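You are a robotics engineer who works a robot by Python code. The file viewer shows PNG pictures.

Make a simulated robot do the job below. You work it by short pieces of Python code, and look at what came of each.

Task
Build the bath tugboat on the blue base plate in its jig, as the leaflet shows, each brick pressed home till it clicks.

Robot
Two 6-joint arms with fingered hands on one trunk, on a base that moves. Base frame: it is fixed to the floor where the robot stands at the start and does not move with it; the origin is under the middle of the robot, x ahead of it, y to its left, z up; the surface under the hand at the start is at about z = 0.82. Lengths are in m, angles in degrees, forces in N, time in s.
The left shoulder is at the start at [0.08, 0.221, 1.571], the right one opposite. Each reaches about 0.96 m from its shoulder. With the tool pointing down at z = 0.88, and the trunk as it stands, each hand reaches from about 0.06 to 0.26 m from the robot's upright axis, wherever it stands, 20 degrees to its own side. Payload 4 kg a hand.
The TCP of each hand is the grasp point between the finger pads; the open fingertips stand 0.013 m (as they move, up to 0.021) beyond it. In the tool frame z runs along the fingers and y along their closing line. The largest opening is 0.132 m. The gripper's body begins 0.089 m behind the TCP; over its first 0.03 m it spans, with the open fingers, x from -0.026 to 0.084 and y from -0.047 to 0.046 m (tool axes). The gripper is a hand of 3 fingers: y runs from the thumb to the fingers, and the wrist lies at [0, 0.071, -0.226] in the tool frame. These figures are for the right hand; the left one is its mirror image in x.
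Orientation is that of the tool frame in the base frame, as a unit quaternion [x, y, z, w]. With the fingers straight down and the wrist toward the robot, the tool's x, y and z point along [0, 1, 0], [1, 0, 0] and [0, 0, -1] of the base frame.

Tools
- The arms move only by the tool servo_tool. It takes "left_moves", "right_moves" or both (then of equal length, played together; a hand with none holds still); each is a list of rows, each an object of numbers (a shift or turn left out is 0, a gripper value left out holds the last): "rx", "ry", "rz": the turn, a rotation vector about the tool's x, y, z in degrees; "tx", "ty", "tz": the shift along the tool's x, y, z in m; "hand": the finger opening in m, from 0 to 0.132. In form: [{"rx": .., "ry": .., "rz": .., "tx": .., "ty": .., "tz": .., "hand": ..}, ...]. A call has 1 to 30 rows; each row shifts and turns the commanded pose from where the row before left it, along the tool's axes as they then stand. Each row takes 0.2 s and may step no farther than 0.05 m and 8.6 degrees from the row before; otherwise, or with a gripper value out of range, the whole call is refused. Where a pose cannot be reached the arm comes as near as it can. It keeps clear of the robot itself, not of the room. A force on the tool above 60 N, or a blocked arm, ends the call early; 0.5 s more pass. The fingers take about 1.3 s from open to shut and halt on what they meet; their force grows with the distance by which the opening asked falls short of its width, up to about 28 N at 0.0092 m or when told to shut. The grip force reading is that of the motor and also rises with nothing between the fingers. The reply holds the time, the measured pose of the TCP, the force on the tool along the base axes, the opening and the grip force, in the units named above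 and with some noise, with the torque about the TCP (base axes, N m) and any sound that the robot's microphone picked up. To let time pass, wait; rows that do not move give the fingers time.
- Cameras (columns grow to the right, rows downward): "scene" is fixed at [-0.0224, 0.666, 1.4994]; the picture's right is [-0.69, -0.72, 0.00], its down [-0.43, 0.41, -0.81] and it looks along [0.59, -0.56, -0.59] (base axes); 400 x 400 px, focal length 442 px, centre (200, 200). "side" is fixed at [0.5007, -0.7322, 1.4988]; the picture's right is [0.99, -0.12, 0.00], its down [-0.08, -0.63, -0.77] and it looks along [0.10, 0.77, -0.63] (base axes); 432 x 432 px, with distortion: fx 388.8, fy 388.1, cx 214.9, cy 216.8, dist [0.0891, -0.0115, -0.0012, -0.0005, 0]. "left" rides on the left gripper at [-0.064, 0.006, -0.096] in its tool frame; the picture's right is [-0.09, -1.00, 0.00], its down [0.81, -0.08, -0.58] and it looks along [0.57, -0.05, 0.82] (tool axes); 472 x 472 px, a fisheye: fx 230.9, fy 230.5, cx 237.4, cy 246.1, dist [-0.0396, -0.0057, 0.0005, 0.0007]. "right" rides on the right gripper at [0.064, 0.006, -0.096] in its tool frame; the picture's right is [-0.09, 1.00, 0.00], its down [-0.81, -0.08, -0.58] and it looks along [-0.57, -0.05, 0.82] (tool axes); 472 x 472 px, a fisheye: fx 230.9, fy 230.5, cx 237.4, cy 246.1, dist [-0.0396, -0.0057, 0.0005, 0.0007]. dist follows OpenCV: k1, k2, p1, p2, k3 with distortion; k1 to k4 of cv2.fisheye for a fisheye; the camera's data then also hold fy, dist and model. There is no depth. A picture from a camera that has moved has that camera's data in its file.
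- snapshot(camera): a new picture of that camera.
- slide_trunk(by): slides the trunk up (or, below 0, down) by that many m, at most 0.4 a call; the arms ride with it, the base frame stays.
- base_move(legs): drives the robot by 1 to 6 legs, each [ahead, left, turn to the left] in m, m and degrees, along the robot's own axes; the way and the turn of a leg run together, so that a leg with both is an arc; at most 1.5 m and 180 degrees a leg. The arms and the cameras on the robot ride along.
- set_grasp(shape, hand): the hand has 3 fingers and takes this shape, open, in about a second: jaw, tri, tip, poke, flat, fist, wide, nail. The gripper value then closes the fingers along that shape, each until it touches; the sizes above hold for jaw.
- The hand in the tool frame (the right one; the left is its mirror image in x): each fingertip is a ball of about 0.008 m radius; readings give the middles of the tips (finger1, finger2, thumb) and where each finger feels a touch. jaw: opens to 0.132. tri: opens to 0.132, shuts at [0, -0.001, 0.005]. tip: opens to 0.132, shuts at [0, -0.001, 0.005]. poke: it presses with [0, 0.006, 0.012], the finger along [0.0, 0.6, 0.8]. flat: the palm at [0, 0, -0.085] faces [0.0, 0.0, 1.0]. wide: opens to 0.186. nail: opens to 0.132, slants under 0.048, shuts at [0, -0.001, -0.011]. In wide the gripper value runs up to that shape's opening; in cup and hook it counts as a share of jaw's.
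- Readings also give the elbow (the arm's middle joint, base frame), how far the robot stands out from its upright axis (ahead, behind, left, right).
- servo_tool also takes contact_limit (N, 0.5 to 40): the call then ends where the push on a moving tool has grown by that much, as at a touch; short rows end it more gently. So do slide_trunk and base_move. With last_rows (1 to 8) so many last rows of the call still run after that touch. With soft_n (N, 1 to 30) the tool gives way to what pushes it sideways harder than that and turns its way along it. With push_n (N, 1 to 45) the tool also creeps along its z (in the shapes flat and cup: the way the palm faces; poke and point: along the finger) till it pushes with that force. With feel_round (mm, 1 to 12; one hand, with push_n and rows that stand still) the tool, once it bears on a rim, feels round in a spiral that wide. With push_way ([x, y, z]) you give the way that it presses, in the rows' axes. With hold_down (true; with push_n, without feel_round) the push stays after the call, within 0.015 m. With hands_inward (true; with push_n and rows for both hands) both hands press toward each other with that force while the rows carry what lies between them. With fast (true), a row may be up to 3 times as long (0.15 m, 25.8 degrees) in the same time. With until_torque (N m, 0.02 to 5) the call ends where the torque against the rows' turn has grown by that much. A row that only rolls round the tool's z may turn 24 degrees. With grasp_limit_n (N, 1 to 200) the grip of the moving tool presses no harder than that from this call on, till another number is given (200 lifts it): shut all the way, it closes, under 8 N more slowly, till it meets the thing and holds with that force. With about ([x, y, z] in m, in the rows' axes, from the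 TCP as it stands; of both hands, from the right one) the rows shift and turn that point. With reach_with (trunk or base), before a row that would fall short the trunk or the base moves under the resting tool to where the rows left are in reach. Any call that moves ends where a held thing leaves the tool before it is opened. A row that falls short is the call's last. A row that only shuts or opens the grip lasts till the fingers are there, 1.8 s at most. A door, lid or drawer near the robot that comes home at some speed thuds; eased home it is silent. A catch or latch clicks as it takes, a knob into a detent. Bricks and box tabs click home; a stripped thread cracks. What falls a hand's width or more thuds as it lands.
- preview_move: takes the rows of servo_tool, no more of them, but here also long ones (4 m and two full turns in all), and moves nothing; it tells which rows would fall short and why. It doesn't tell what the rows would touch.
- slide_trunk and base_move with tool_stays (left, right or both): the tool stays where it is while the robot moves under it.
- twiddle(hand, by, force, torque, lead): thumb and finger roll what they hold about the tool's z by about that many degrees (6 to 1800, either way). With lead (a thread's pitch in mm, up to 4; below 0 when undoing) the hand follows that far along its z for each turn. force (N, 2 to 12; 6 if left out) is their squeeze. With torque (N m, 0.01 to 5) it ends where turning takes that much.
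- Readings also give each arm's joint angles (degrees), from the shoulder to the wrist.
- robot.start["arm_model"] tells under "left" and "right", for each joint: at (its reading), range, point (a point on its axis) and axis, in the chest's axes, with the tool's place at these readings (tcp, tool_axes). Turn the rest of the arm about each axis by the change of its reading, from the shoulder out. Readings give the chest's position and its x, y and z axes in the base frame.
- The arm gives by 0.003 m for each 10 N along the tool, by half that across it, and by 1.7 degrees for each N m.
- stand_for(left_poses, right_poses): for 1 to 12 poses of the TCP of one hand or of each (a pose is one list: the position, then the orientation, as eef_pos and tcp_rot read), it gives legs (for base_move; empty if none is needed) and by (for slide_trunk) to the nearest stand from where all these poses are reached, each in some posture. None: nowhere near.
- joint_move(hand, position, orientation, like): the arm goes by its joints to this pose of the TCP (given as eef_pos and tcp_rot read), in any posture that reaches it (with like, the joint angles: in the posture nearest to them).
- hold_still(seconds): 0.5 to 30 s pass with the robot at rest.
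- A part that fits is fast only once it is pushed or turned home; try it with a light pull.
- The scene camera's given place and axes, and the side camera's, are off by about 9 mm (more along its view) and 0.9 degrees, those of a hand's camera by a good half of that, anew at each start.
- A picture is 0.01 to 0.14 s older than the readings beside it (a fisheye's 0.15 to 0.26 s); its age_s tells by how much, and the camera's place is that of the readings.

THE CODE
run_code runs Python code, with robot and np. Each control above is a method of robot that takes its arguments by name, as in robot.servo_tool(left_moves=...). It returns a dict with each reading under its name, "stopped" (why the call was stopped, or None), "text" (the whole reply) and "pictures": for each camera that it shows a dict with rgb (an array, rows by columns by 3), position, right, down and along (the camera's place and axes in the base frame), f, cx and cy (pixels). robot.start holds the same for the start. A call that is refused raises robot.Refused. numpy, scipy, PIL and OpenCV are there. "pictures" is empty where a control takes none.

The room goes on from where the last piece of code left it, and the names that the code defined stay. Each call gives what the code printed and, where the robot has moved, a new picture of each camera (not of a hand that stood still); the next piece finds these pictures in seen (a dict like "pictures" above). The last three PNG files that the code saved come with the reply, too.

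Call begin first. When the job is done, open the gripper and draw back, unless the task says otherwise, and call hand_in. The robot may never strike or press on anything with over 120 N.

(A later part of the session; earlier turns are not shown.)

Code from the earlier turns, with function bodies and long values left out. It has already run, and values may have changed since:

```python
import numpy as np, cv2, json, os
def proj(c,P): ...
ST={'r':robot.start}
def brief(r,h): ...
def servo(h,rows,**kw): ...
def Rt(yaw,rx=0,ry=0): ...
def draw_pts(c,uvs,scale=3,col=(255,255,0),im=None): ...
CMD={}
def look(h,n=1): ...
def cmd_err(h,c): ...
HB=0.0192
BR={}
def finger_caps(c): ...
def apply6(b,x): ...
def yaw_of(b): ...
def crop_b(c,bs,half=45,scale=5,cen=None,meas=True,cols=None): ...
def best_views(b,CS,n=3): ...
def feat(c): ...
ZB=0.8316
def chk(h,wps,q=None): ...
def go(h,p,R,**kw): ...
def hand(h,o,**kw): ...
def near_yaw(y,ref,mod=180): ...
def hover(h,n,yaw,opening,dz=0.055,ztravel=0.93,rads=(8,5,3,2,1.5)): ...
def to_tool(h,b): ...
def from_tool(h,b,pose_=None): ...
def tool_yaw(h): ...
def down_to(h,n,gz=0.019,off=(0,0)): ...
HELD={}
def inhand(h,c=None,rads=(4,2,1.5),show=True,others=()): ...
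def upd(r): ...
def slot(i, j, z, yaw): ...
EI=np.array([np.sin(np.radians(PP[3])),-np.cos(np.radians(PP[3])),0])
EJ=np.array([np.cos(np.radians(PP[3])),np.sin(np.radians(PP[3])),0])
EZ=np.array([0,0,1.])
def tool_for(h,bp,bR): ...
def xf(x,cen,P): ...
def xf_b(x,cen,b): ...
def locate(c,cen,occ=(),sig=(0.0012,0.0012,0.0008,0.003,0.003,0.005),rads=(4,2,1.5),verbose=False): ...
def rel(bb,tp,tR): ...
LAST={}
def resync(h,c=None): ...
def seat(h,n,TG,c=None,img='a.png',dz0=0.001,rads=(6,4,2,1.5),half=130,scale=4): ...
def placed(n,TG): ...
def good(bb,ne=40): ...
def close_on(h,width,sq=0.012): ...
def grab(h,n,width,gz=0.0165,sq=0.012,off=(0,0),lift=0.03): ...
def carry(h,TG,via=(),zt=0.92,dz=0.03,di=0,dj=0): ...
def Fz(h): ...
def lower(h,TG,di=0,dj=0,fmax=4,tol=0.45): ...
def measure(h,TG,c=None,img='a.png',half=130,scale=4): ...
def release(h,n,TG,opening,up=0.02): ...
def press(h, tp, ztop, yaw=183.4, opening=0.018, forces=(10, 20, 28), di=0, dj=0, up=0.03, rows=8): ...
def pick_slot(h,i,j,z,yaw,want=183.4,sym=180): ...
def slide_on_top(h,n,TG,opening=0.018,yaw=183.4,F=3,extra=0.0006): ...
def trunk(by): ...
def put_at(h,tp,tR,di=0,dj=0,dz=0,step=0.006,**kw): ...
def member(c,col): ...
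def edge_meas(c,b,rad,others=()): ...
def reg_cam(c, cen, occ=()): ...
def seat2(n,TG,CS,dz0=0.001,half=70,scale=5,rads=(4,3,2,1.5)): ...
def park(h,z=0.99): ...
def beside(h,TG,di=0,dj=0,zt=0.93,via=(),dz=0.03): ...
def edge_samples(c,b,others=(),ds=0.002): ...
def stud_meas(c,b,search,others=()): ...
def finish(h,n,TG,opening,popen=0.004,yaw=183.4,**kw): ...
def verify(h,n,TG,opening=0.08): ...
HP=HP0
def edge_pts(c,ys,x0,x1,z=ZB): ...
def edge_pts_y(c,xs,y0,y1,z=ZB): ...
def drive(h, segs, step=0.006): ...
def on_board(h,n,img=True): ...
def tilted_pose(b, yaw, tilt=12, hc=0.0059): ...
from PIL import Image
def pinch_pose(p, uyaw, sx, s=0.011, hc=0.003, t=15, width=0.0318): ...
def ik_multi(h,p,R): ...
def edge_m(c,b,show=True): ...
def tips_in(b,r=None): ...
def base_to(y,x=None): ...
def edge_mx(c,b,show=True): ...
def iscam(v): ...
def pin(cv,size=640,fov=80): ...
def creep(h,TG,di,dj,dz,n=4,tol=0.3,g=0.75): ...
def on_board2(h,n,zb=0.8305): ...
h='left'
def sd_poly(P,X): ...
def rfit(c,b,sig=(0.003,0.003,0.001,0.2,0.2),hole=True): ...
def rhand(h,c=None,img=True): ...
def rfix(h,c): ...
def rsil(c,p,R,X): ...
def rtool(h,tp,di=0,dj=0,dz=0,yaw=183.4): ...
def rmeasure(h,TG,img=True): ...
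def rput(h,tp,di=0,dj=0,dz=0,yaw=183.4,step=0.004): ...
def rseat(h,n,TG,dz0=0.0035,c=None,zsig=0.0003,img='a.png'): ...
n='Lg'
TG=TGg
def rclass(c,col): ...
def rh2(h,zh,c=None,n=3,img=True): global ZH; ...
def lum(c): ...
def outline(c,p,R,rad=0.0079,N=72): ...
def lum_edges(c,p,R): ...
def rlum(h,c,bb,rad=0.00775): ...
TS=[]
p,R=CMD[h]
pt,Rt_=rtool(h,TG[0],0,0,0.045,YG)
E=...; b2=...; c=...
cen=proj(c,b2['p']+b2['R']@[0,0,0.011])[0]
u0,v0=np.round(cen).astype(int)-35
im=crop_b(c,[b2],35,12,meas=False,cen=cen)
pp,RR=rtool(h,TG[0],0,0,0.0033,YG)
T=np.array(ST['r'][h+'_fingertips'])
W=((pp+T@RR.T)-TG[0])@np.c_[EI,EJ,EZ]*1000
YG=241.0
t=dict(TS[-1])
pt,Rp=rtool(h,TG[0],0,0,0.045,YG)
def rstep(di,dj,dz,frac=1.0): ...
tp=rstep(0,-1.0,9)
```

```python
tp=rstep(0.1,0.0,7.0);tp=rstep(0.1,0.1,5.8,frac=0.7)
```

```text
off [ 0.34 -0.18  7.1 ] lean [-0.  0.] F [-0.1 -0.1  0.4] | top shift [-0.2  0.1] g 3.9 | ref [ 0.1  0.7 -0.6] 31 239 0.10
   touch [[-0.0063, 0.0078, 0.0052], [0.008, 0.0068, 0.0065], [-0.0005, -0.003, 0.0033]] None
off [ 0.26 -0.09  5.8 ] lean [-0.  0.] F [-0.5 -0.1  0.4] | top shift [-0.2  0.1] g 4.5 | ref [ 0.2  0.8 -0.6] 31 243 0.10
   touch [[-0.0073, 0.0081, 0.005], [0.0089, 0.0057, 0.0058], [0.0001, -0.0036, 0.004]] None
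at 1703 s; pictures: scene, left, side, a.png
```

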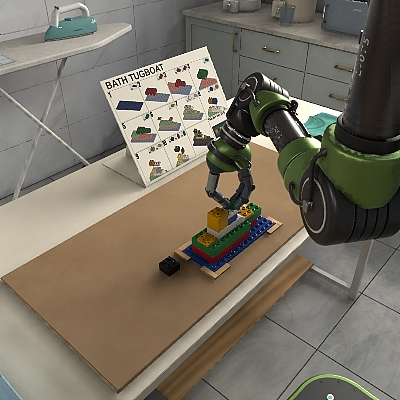

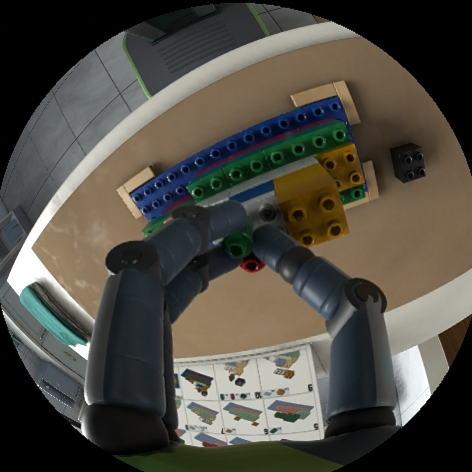

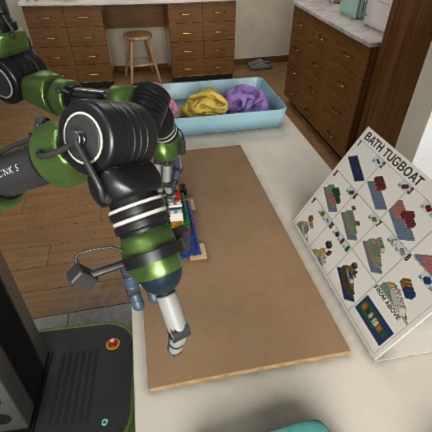

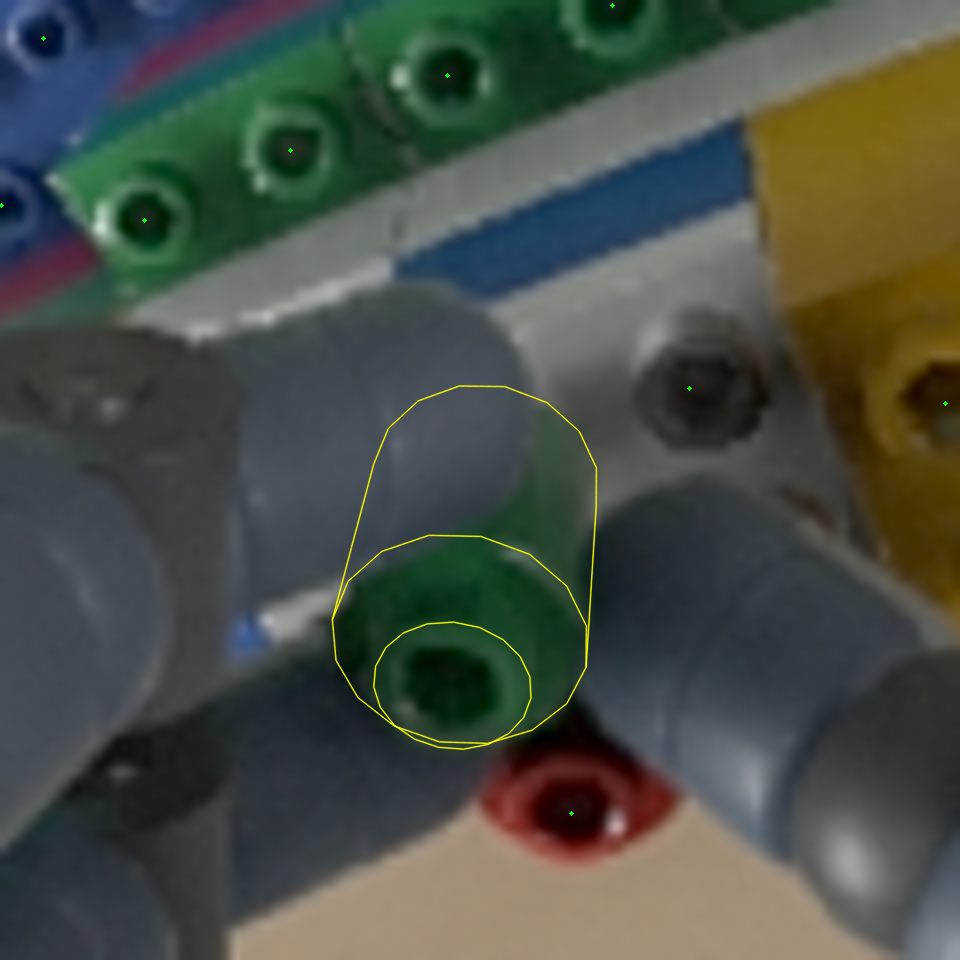

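```python
for k in range(4):
    p,R=CMD[h];go(h,p-[0,0,0.001],R);servo(h,[{},{},{},{}]);tp=rmeasure(h,TG);print('   touch',ST['r'][h+'_touch'],ST['r'].get('heard'))
    if Fz(h)>1.2 or LAST['d'][2]<2.4: break
```

```text
off [ 0.27 -0.13  4.58] lean [-0.  0.] F [-0.9 -0.7  0.2] | top shift [-0.1  0.3] g 3.4 | ref [ 0.3  0.8 -0.4] 30 240 0.09
   touch [[-0.0067, 0.0083, 0.0047], [0.009, 0.0066, 0.0062], [0.0004, -0.004, 0.0042]] None
off [ 0.24 -0.11  4.3 ] lean [-0.  0.] F [-0.8 -0.7  0.7] | top shift [-0.2  0.3] g 4.3 | ref [ 0.2  0.8 -1.1] 30 249 0.10
   touch [[-0.0065, 0.0089, 0.0049], [0.009, 0.0055, 0.0057], [0.0002, -0.0046, 0.0037]] None
off [ 0.23 -0.03  2.93] lean [-0.  0.] F [-1.  -0.5  0.8] | top shift [-0.1  0.3] g 4.4 | ref [ 0.2  0.7 -0.8] 30 240 0.11
   touch [[-0.007, 0.0083, 0.005], [0.0089, 0.0065, 0.0044], [0.0008, -0.0043, 0.0044]] None
off [0.13 0.03 2.32] lean [-0.  0.] F [-1.2 -0.6  2.4] | top shift [0.1 0.3] g 3.9 | ref [ 0.1  0.6 -1.2] 30 239 0.10
   touch [[-0.0068, 0.0081, 0.0046], [0.0093, 0.0057, 0.006], [0.0008, -0.004, 0.0038]] None
at 1711 s; pictures: scene, left, side, a.png
```

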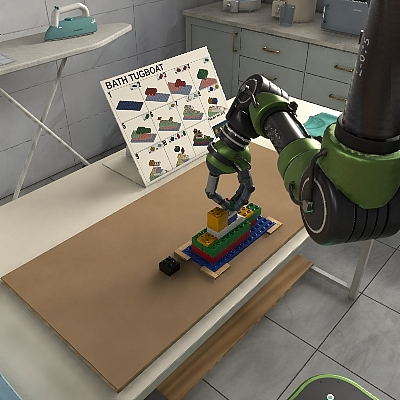

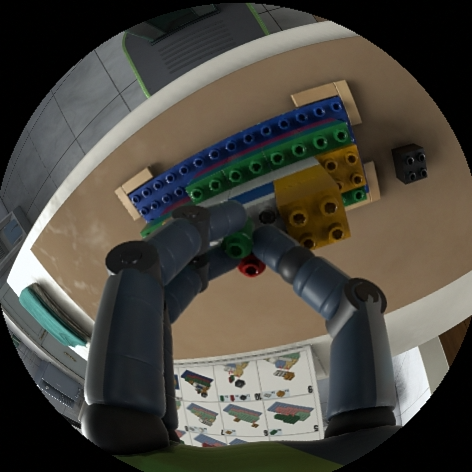

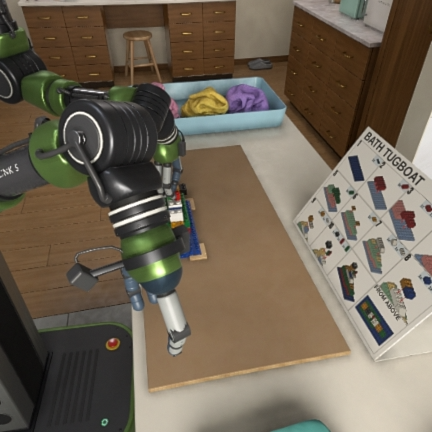

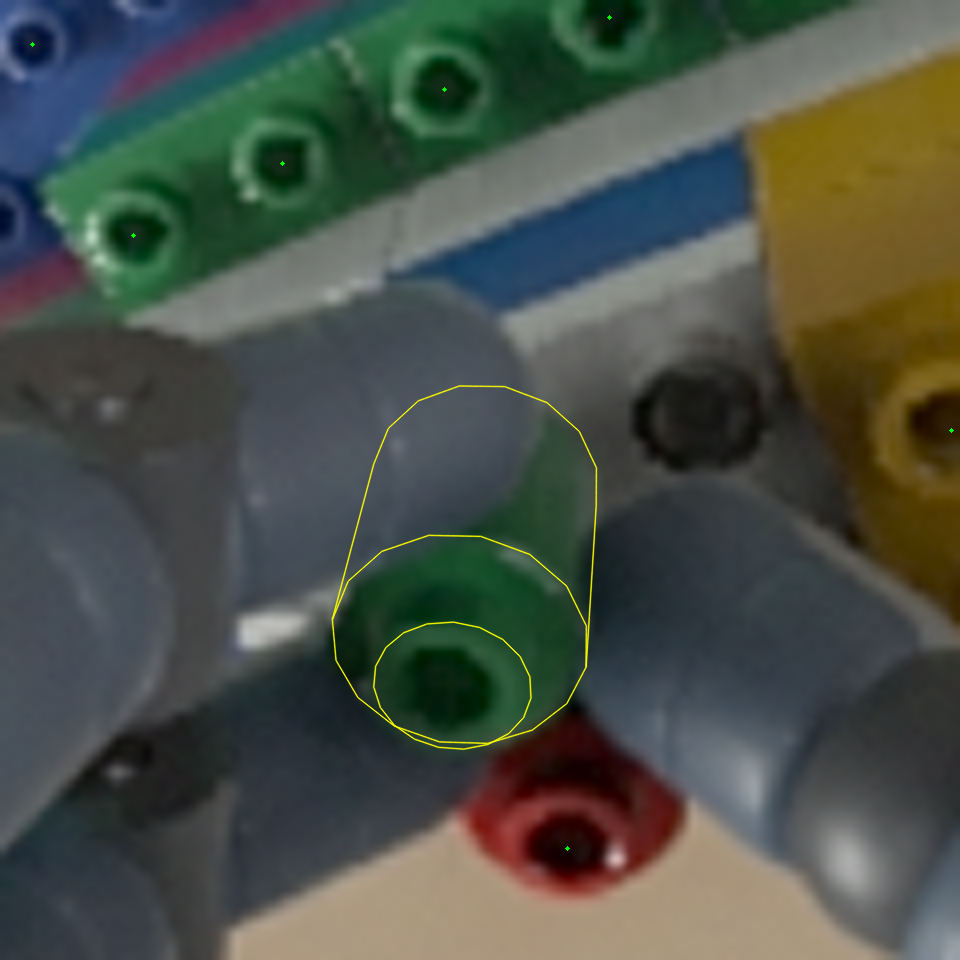

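```python
p,R=CMD[h];go(h,p+[0,0,0.0004],R)
r=hand(h,0.0145);servo(h,[{},{},{}]);r=ST['r'];brief(r,h);print(r[h+'_touch'],np.round(np.array(r[h+'_fingertips'])*1000,1).tolist())
tp=rseat(h,n,TG,dz0=0.0033)
```

```text
t=1712.8 left p=[0.492  0.0716 0.9427] yaw=-118.9 z=[-0.0302 -0.0933 -0.9952] F=[0.4, -2.4, 1.3] T=[-0.01, 0.03, 0.02] open=0.0132 g=0.1 stop=None
[None, None, [-0.0042, -0.0223, 0.0076]] [[-12.3, 15.2, 6.1], [12.3, 13.7, 4.7], [0.0, -14.1, 3.2]]
Lg off [-0.06  1.01  3.33] lean [-4.5 -3.1] res 0.11 (22, 1) | ref [ 0.   1.8 -0.2] 30 242 0.10
at 1714 s; pictures: scene, left, side, a.png
```

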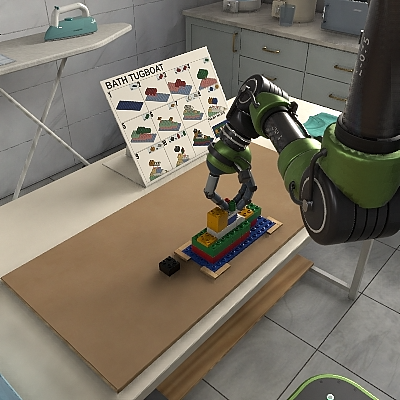

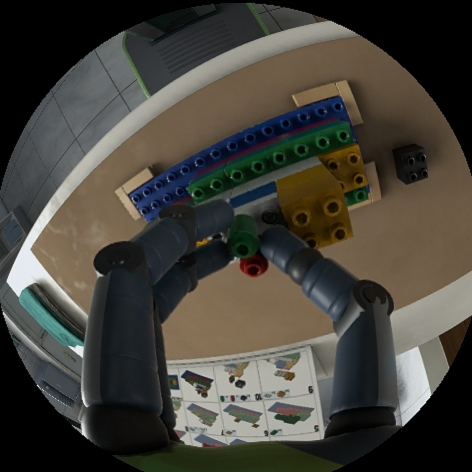

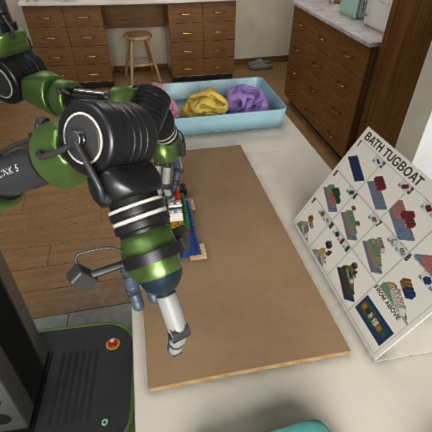

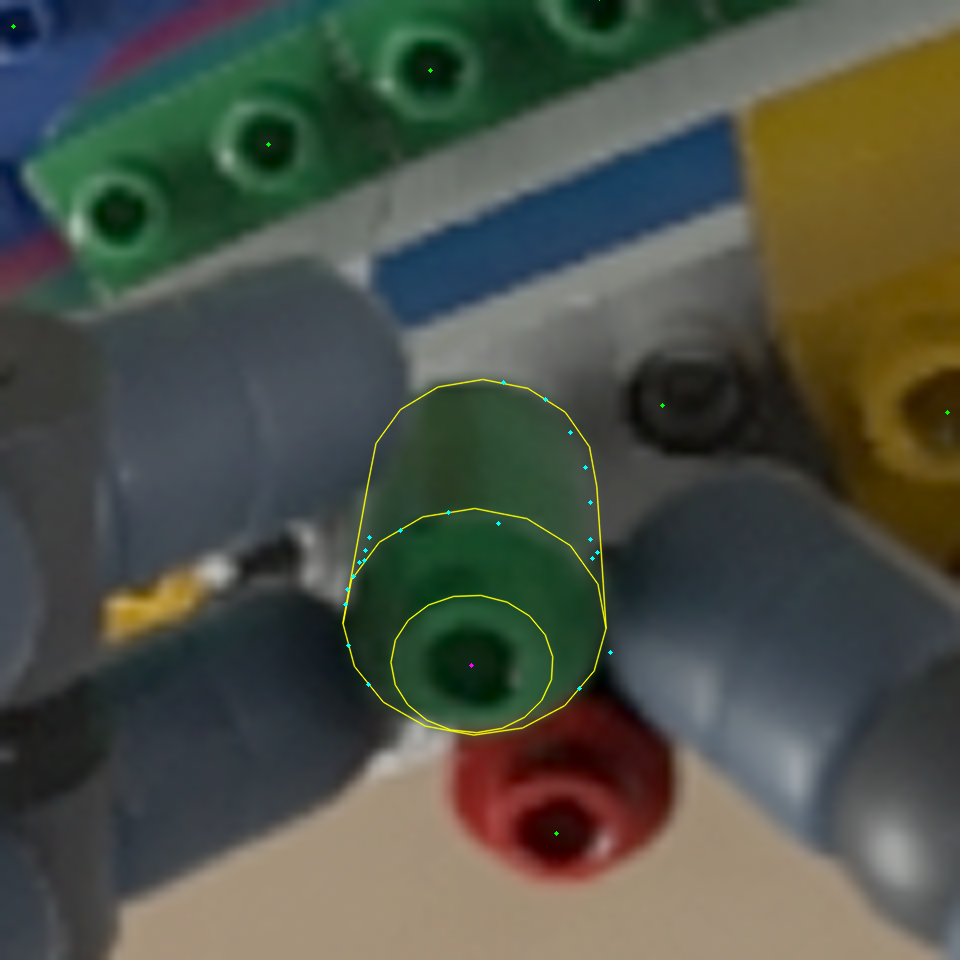

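```python
p,R=CMD[h];go(h,p+[0,0,0.004],R,step=0.002);servo(h,[{},{}]);brief(ST['r'],h);print(ST['r'][h+'_touch'])
go(h,p+[0,0,0.016],R,step=0.003);servo(h,[{},{}]);brief(ST['r'],h);print(ST['r'][h+'_touch'])
go(h,p+[0,0,0.040],R,step=0.006)
hand(h,0.05,grasp_limit_n=200)
go(h,[TG[0][0],TG[0][1],0.985],Rt(183.4),astep=5)
resync(h);go(h,[TG[0][0],TG[0][1],0.968],Rt(183.4),step=0.006);servo(h,[{},{}])
tp=rseat(h,n,TG,dz0=0.0033,zsig=0.001)
Image.fromarray(LAST['c']['rgb']).resize((944,944),Image.LANCZOS).save('b.png')
```

```text
t=1715.7 left p=[0.4916 0.0721 0.9465] yaw=-118.9 z=[-0.0302 -0.0933 -0.9952] F=[-0.7, 0.0, -0.1] T=[0.02, 0.04, -0.01] open=0.0138 g=0.0 stop=None
Traceback (most recent call last):
  File "code232", line 1, in <module>
    p,R=CMD[h];go(h,p+[0,0,0.004],R,step=0.002);servo(h,[{},{}]);brief(ST['r'],h);print(ST['r'][h+'_touch'])
                                                                                        ~~~~~~~^^^^^^^^^^^^
KeyError: 'left_touch'
at 1716 s; pictures: scene, left, side
```

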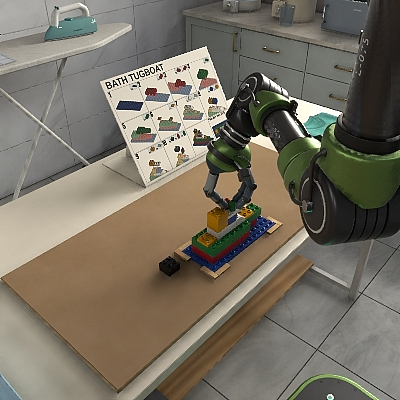

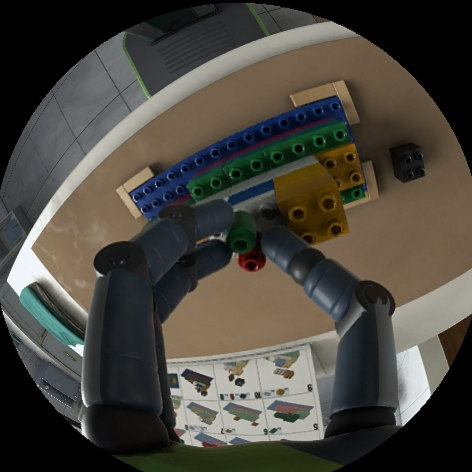

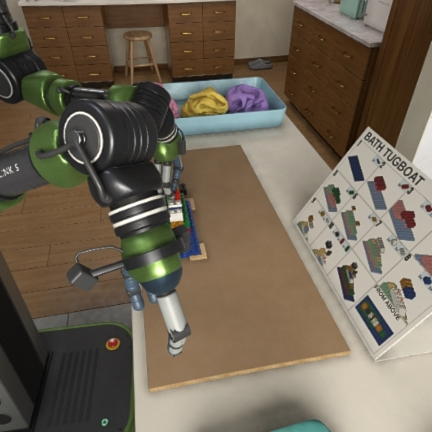

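```python
go(h,p+[0,0,0.016],R,step=0.003);servo(h,[{},{}]);brief(ST['r'],h);print(ST['r'].get(h+'_touch'))
go(h,p+[0,0,0.040],R,step=0.006)
hand(h,0.05,grasp_limit_n=200)
go(h,[TG[0][0],TG[0][1],0.985],Rt(183.4),astep=5)
resync(h);go(h,[TG[0][0],TG[0][1],0.968],Rt(183.4),step=0.006);servo(h,[{},{}])
tp=rseat(h,n,TG,dz0=0.0033,zsig=0.001)
Image.fromarray(LAST['c']['rgb']).resize((944,944),Image.LANCZOS).save('b.png')
```

```text
t=1717.5 left p=[0.4928 0.0723 0.9585] yaw=-118.9 z=[-0.0302 -0.0933 -0.9952] F=[-0.1, 0.5, -0.8] T=[0.03, 0.04, 0.05] open=0.0134 g=0.1 stop=None
None
Lg off [0.47 0.23 2.99] lean [-4.9 -0.8] res 0.08 (37, 1) | ref [1.1 1.1 0.3] 36 287 0.14
at 1726 s; pictures: scene, left, side, a.png, b.png
```

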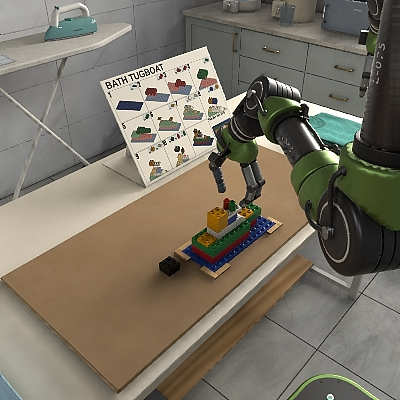

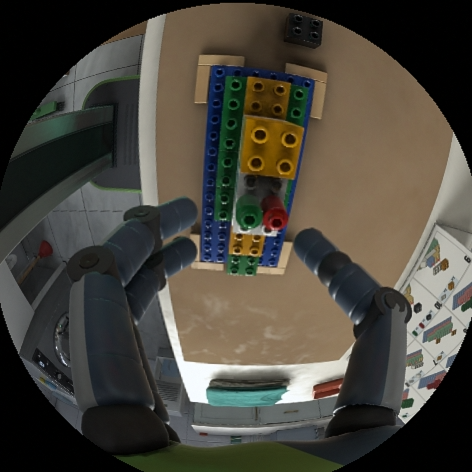

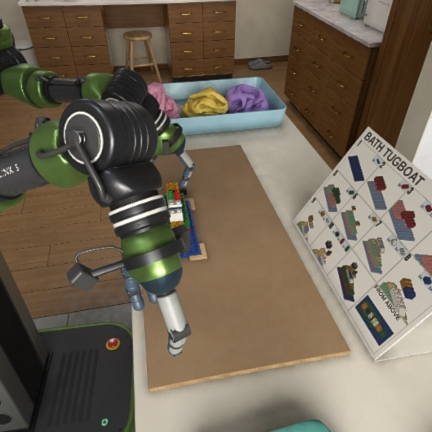

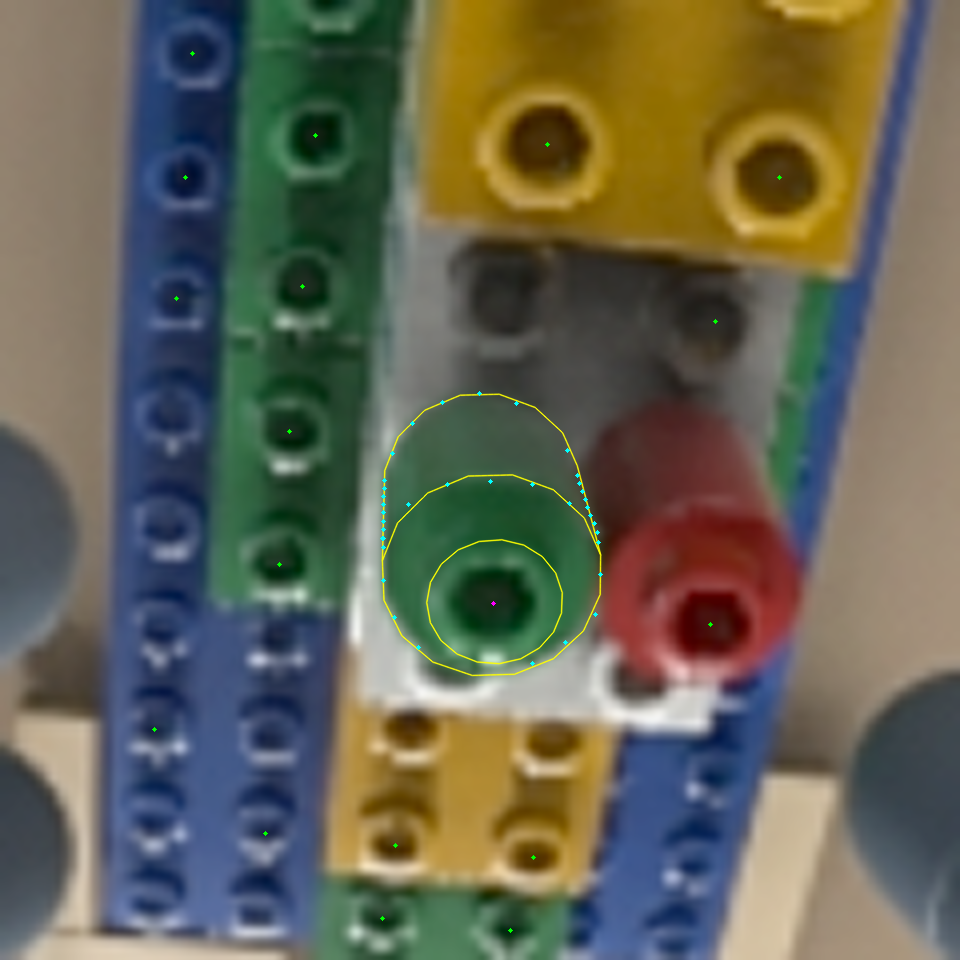

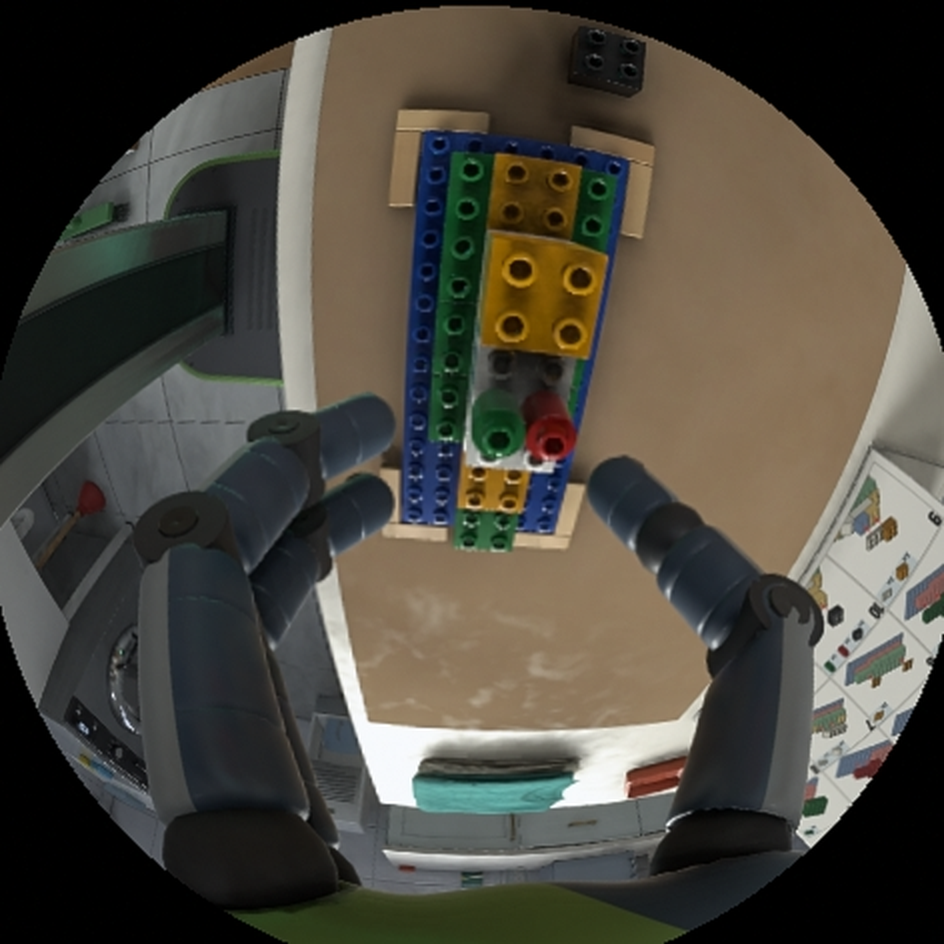

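```python
go(h,[tp[0]-0.0108*EJ[0],tp[1]-0.0108*EJ[1],0.980],Rt(183.4),step=0.01)
hand(h,0.004);servo(h,[{},{},{}])
p=tp-0.0110*EJ-0.0009*EI
go(h,[p[0],p[1],0.967],Rt(183.4),step=0.004);servo(h,[{},{},{}])
tp=rseat(h,n,TG,dz0=0.003);T=tips_in(dict(p=tp,R=np.c_[EI,EJ,EZ]));print(T)
p=CMD[h][0]+(-0.9-T[2,0])*EI/1000+(0.4-T[2,1])*EJ/1000+(37.3-T[2,2])*EZ/1000
go(h,p,Rt(183.4),step=0.003);servo(h,[{},{},{}]);brief(ST['r'],h)
tp=rseat(h,n,TG,dz0=0.003);T=tips_in(dict(p=tp,R=np.c_[EI,EJ,EZ]));print(T)
```

```text
Lg off [0.5  0.29 3.02] lean [-3.7 -0.4] res 0.11 (22, 0) | ref [0.2 1.2 0.6] 29 233 0.18
[[-12.8 -19.6  40.3]
 [ 11.3 -20.3  39.9]
 [ -0.5   0.2  41. ]]
t=1733.2 left p=[0.479  0.0687 0.964 ] yaw=-176.7 z=[-0.0014 -0.0015 -1.    ] F=[-0.5, -0.2, 1.0] T=[-0.02, 0.01, 0.01] open=0.004 g=0.0 stop=None
Lg off [0.54 0.22 3.04] lean [-3.8  0.2] res 0.14 (22, 0) | ref [0.4 0.8 0. ] 29 246 0.17
[[-13.6 -19.6  37.2]
 [ 10.5 -20.2  36.8]
 [ -2.1   0.7  38.4]]
at 1734 s; pictures: scene, left, side, a.png
```

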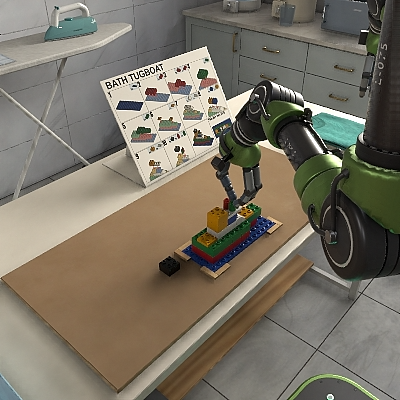

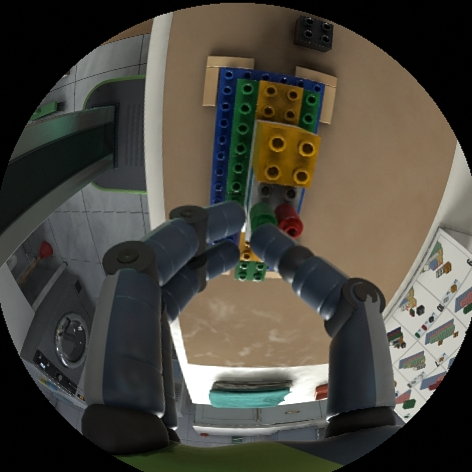

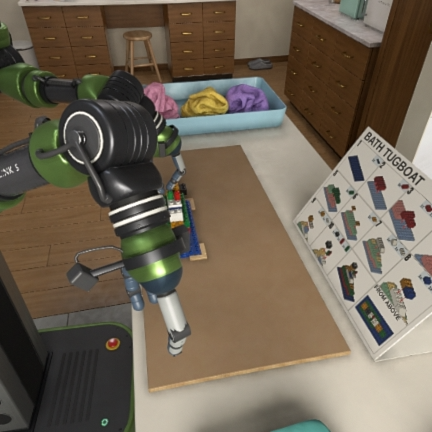

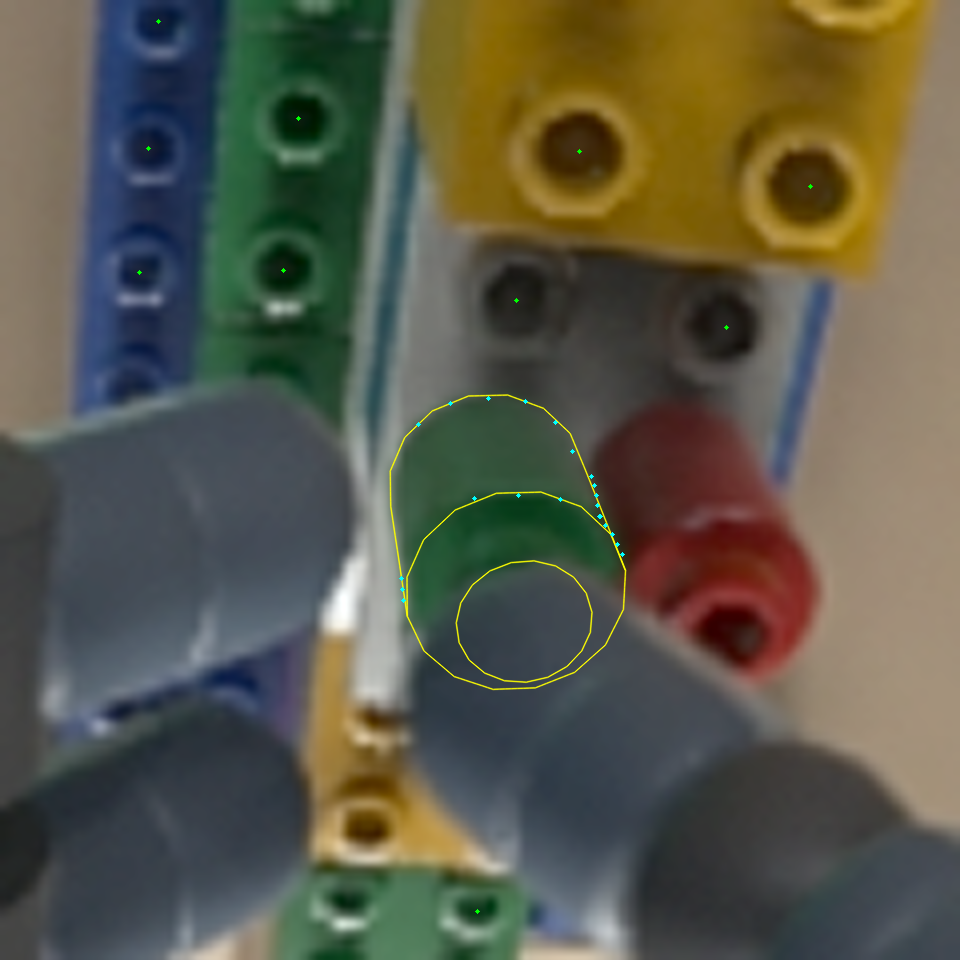

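```python
for F,rows in ((3,[{}]*5),(6,[{'tx':0.0005,'ty':-0.0004}]+[{}]*5)):
    r=servo(h,rows,push_n=F);brief(r,h);print(r.get('heard'),r.get(h+'_mean force'),r.get(h+'_touch'))
    ck='click' in str(r.get('heard'))
    resync(h);tp=rseat(h,n,TG,dz0=0.0 if ck else 0.0027);print(tips_in(dict(p=tp,R=np.c_[EI,EJ,EZ]))[2])
    if ck or np.abs(LAST['a']).max()>6: break
```

```text
t=1735.5 left p=[0.4793 0.0688 0.9632] yaw=-176.7 z=[-0.0014 -0.0015 -1.    ] F=[0.4, -0.4, 2.9] T=[-0.02, -0.03, 0.0] open=0.0042 g=0.1 stop=None
None [-0.07, 0.02, 2.09] [None, None, [0.0046, -0.0111, 0.0134]]
Lg off [0.49 0.24 2.75] lean [-3.3  0.2] res 0.12 (23, 0) | ref [0.2 1.8 0.6] 29 247 0.16
[-0.2  1.  37.6]
t=1738.6 left p=[0.4802 0.0677 0.9612] yaw=-176.6 z=[ 0.0001 -0.0028 -1.    ] F=[0.7, 0.5, 2.9] T=[-0.02, -0.04, -0.03] open=0.004 g=0.1 stop=None
None [0.0, -0.51, 4.13] [None, None, [0.0034, -0.0114, 0.0151]]
Lg off [-0.37 -0.08  2.69] lean [-1.4  1.9] res 0.05 (23, 0) | ref [0.5 1.3 0.4] 29 251 0.16
[ 0.3  1.4 35.6]
at 1740 s; pictures: scene, side, a.png
```

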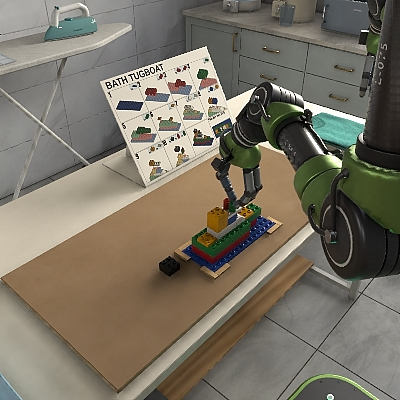

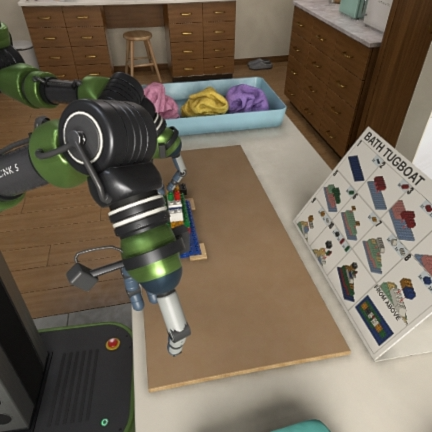

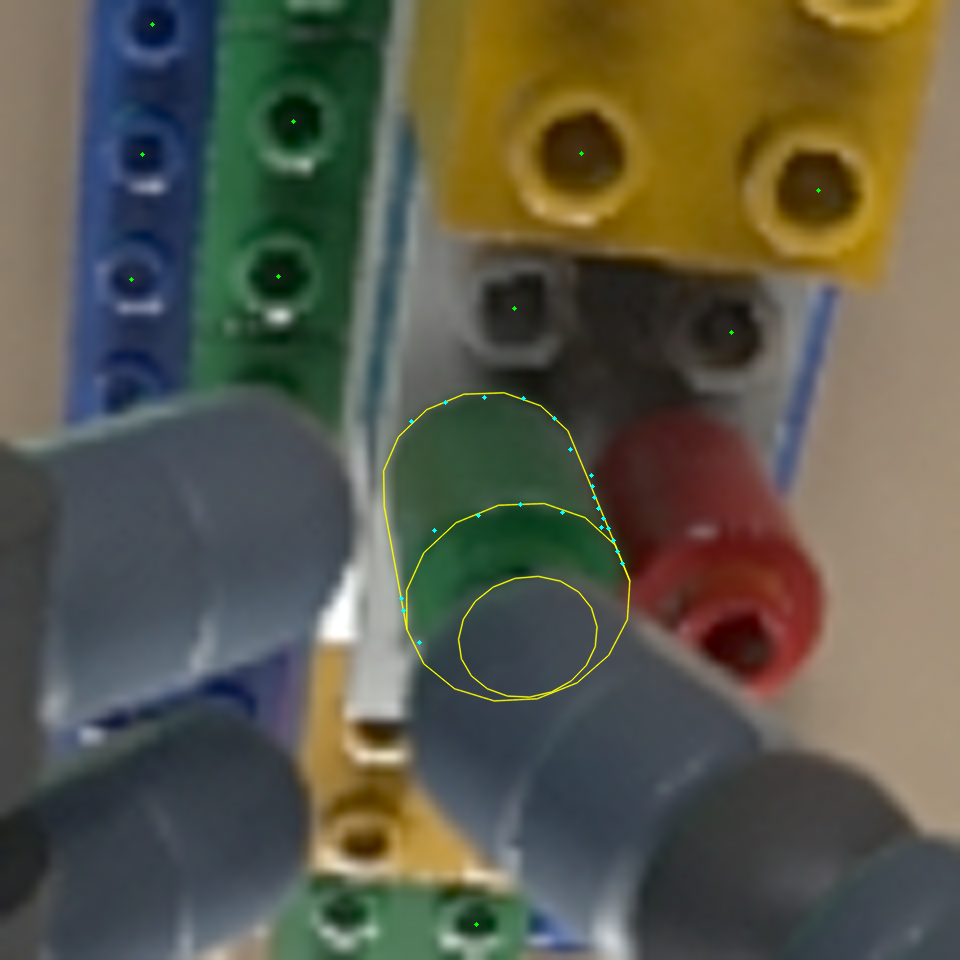

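```python
r=servo(h,[{'ty':0.0003}]+[{}]*6,push_n=9);brief(r,h);print(r.get('heard'),r.get(h+'_mean force'),r.get(h+'_touch'))
ck='click' in str(r.get('heard'))
resync(h);tp=rseat(h,n,TG,dz0=0.0 if ck else 0.0015);print(tips_in(dict(p=tp,R=np.c_[EI,EJ,EZ]))[2])
```

```text
[heard] click
t=1741.8 left p=[0.4817 0.0671 0.9601] yaw=-176.7 z=[ 0.0057 -0.0027 -1.    ] F=[1.3, -1.2, 10.7] T=[-0.04, -0.13, -0.01] open=0.0025 g=0.0 stop=None
click [0.62, -1.08, 7.65] [None, None, [-0.0002, -0.011, 0.0152]]
Lg off [ 0.96 -0.06  0.  ] lean [-0.6  2. ] res 0.03 (10, 0) | ref [1.  0.6 0.5] 29 248 0.18
[ 0.1  1.8 33.7]
at 1743 s; pictures: scene, side, a.png
```

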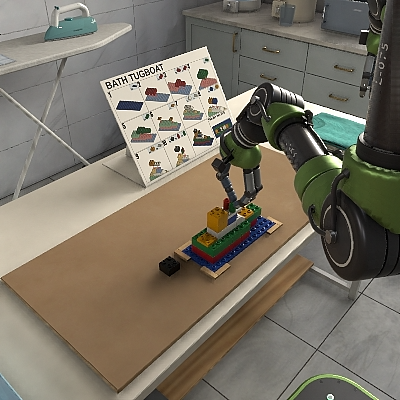

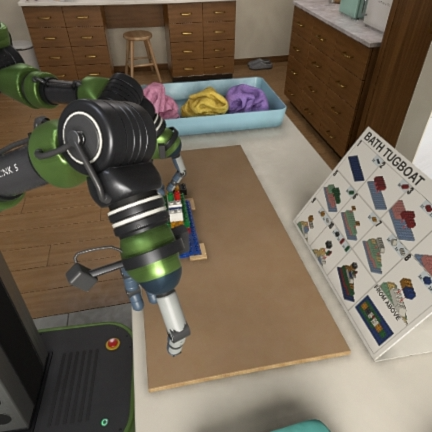

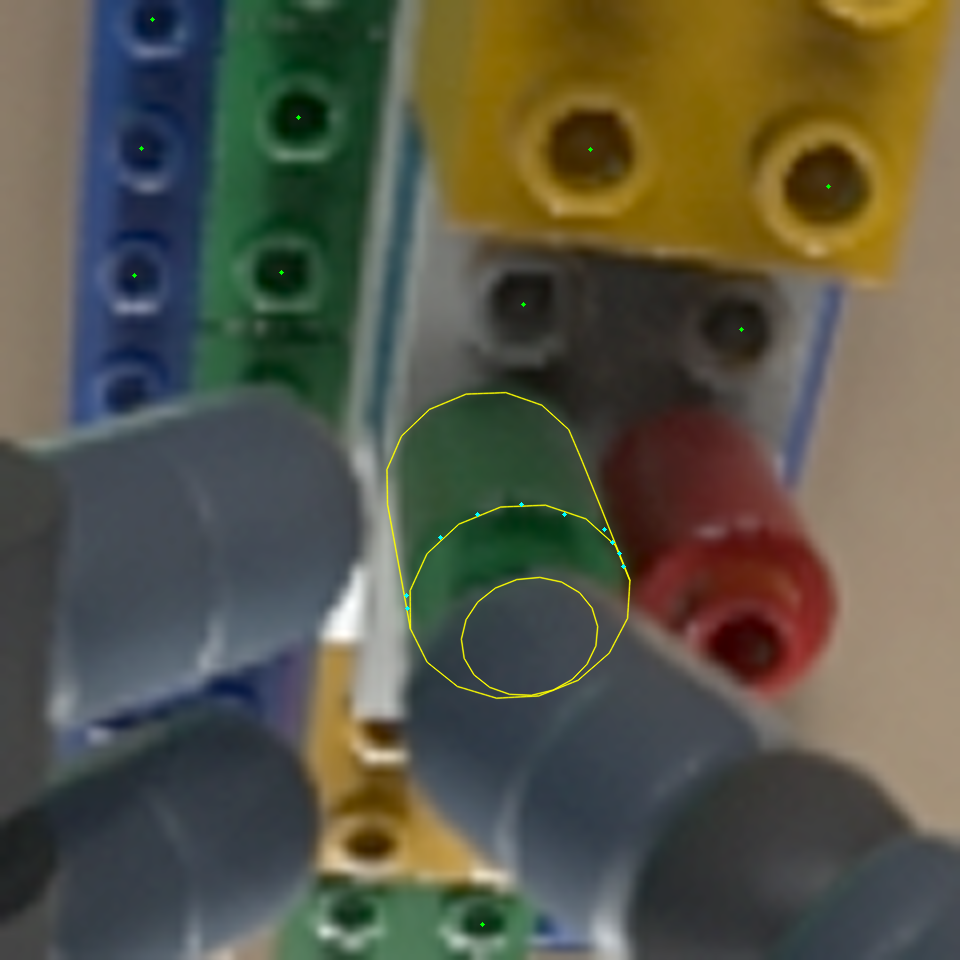

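```python
servo(h,[{'tz':-0.002},{'tz':-0.003},{'tz':-0.005},{'tz':-0.008}]);resync(h)
hand(h,0.07)
go(h,[tp[0]+0.008,tp[1],CMD[h][0][2]],Rt(183.4));go(h,[tp[0]+0.008,tp[1],0.962],Rt(183.4),step=0.006);servo(h,[{},{}])
c=look(h,2)
tp=rseat(h,n,TG,dz0=0.0,zsig=0.001,c=c);placed(n,TG)
rseat(h,'Lr',slot(6,3,4*HB+HP,0),dz0=0.0,zsig=0.001,c=c,img=None)
Image.fromarray(c['rgb']).resize((944,944),Image.LANCZOS).save('b.png')
K=BR['K'];TGk=slot(3.5,2.5,5*HB,0);print(K['p'],yaw_of(K),TGk[0])
for yw in (273.4,183.4,228):
    for z in (ZB+0.018,0.9,0.96,1.0): print(yw,z,[q.tolist() for q in ik_multi(h,np.array([K['p'][0],K['p'][1],z]),Rt(yw))][:1])
for z in (0.96,1.0): print('slot',z,[q.tolist() for q in ik_multi(h,np.array([TGk[0][0],TGk[0][1],z]),Rt(183.4))][:2])
```

```text
Lg off [ 0.43 -0.52 -0.58] lean [-0.2  1.2] res 0.15 (27, 1) | ref [-0.1  1.3  0.8] 33 351 0.13
Lr off [ 0.05  0.2  -0.  ] lean [ 0.  -0.5] res 0.11 (18, 1) | ref [-0.1  1.3  0.7] 32 354 0.13
[0.5175 0.2264 0.8316] 3.3903200877917916 [0.4951 0.1072 0.934 ]
273.4 0.8496 [[-10.0, -0.0, 0.0, 77.0, -39.0, -89.0, -72.0]]
273.4 0.9 [[-10.0, -2.0, 0.0, 88.0, -39.0, -96.0, -77.0]]
273.4 0.96 [[-10.0, -3.0, 0.0, 99.0, -40.0, -104.0, -84.0]]
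273.4 1.0 [[-10.0, -3.0, 0.0, 105.0, -41.0, -109.0, -88.0]]
183.4 0.8496 []
183.4 0.9 []
183.4 0.96 []
183.4 1.0 []
228 0.8496 [[-9.0, -8.0, 0.0, 86.0, -39.0, -59.0, -109.0]]
228 0.9 [[-9.0, -10.0, 0.0, 96.0, -36.0, -66.0, -114.0]]
228 0.96 [[-9.0, -11.0, 0.0, 107.0, -34.0, -74.0, -120.0]]
228 1.0 [[-9.0, -11.0, 0.0, 113.0, -33.0, -80.0, -124.0]]
slot 0.96 [[-24.0, -15.0, 0.0, 110.0, -20.0, -61.0, -148.0]]
slot 1.0 [[-24.0, -14.0, 0.0, 117.0, -19.0, -67.0, -150.0]]
at 1750 s; pictures: scene, left, side, a.png, b.png
```

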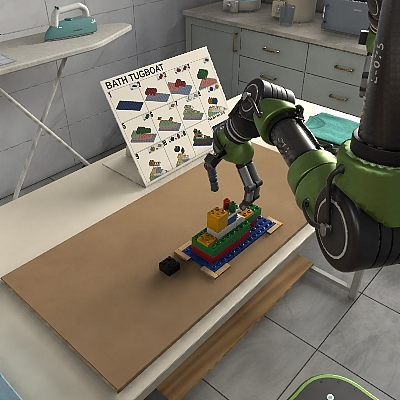

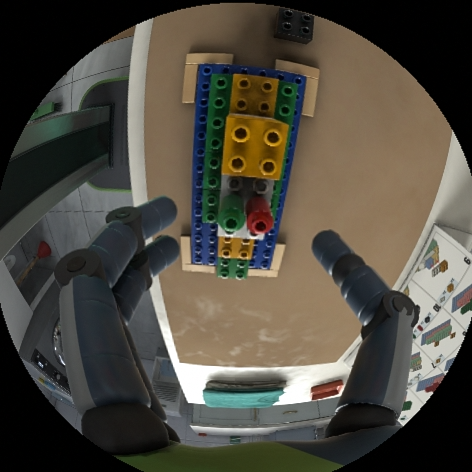

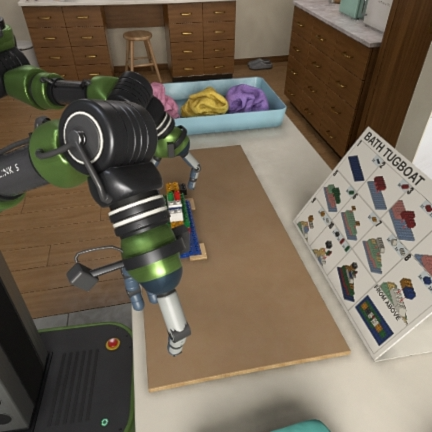

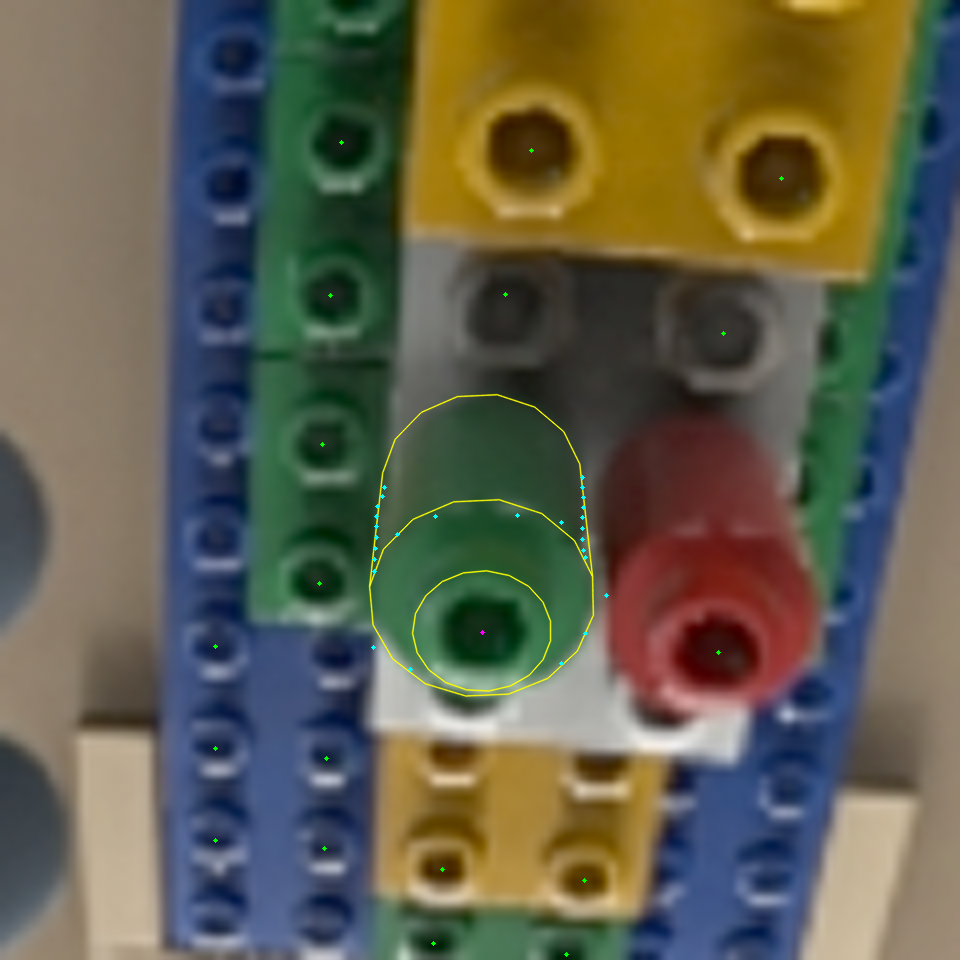

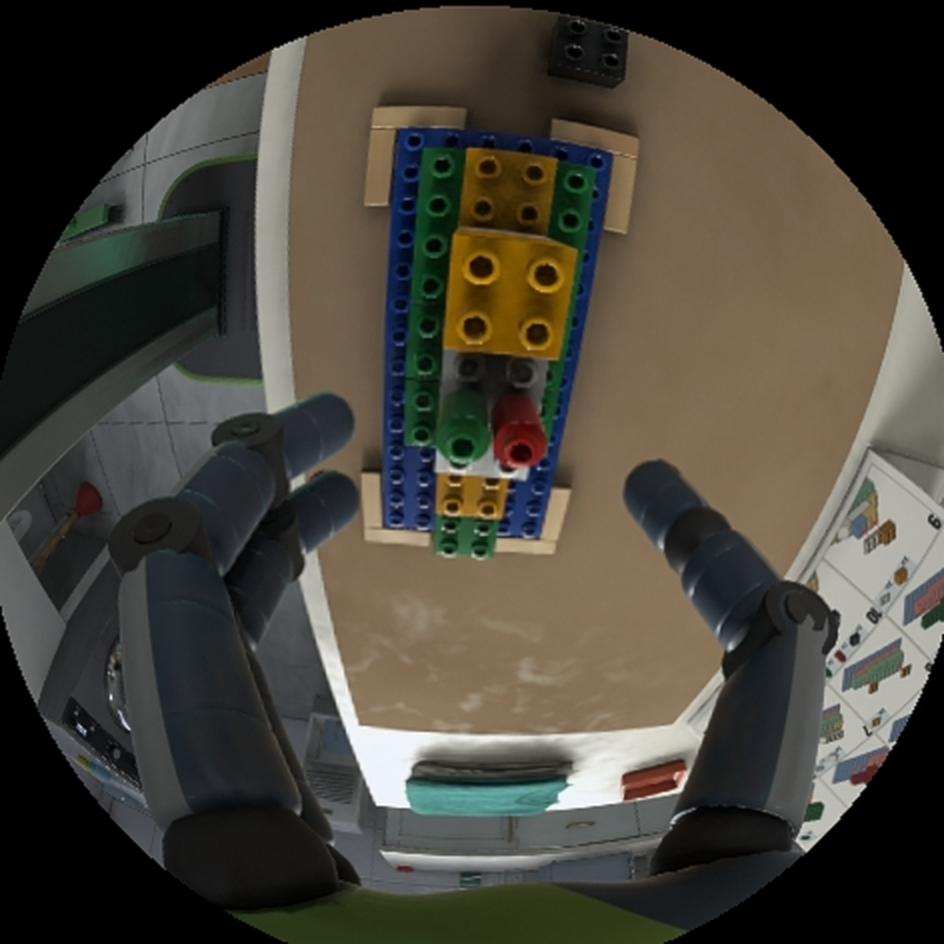

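```python
p,R=CMD[h];go(h,[p[0],p[1],1.01],R,step=0.015)
base_to(0.08)
n='K'
for z in (ZB+0.018,0.9,1.0): print(z,[q.tolist() for q in ik_multi(h,np.array([K['p'][0],K['p'][1],z]),Rt(183.4))][:1])
print(CMD[h][0],tool_yaw(h))
go(h,[TGk[0][0],TGk[0][1],1.0],Rt(183.4));servo(h,[{},{}])
c=look(h);x,info=locate(c,TGk[0],[],sig=(0.004,0.004,0.003,0.005,0.005,0.008),rads=(9,6,4,2,1.5));print(np.round(x[:3]*1000,1),np.round(np.degrees(x[3:]),2),info['ns'],info['ne'],info['res'])
```

```text
None [0.0865, 0.0799, 0.1] [0.0905, 0.0773, 1.5619]
0.8496 [[-16.0, -11.0, 0.0, 88.0, -19.0, -41.0, -151.0]]
0.9 [[-16.0, -13.0, 0.0, 99.0, -16.0, -49.0, -155.0]]
1.0 [[-16.0, -13.0, 0.0, 116.0, -13.0, -65.0, -160.0]]
[0.4986 0.1486 1.0094] 183.3521079118097
[-0.   2.4  0.2] [0.19 0.26 0.06] 28 404 0.11498879593632132
at 1756 s; pictures: scene, right, left, side
```

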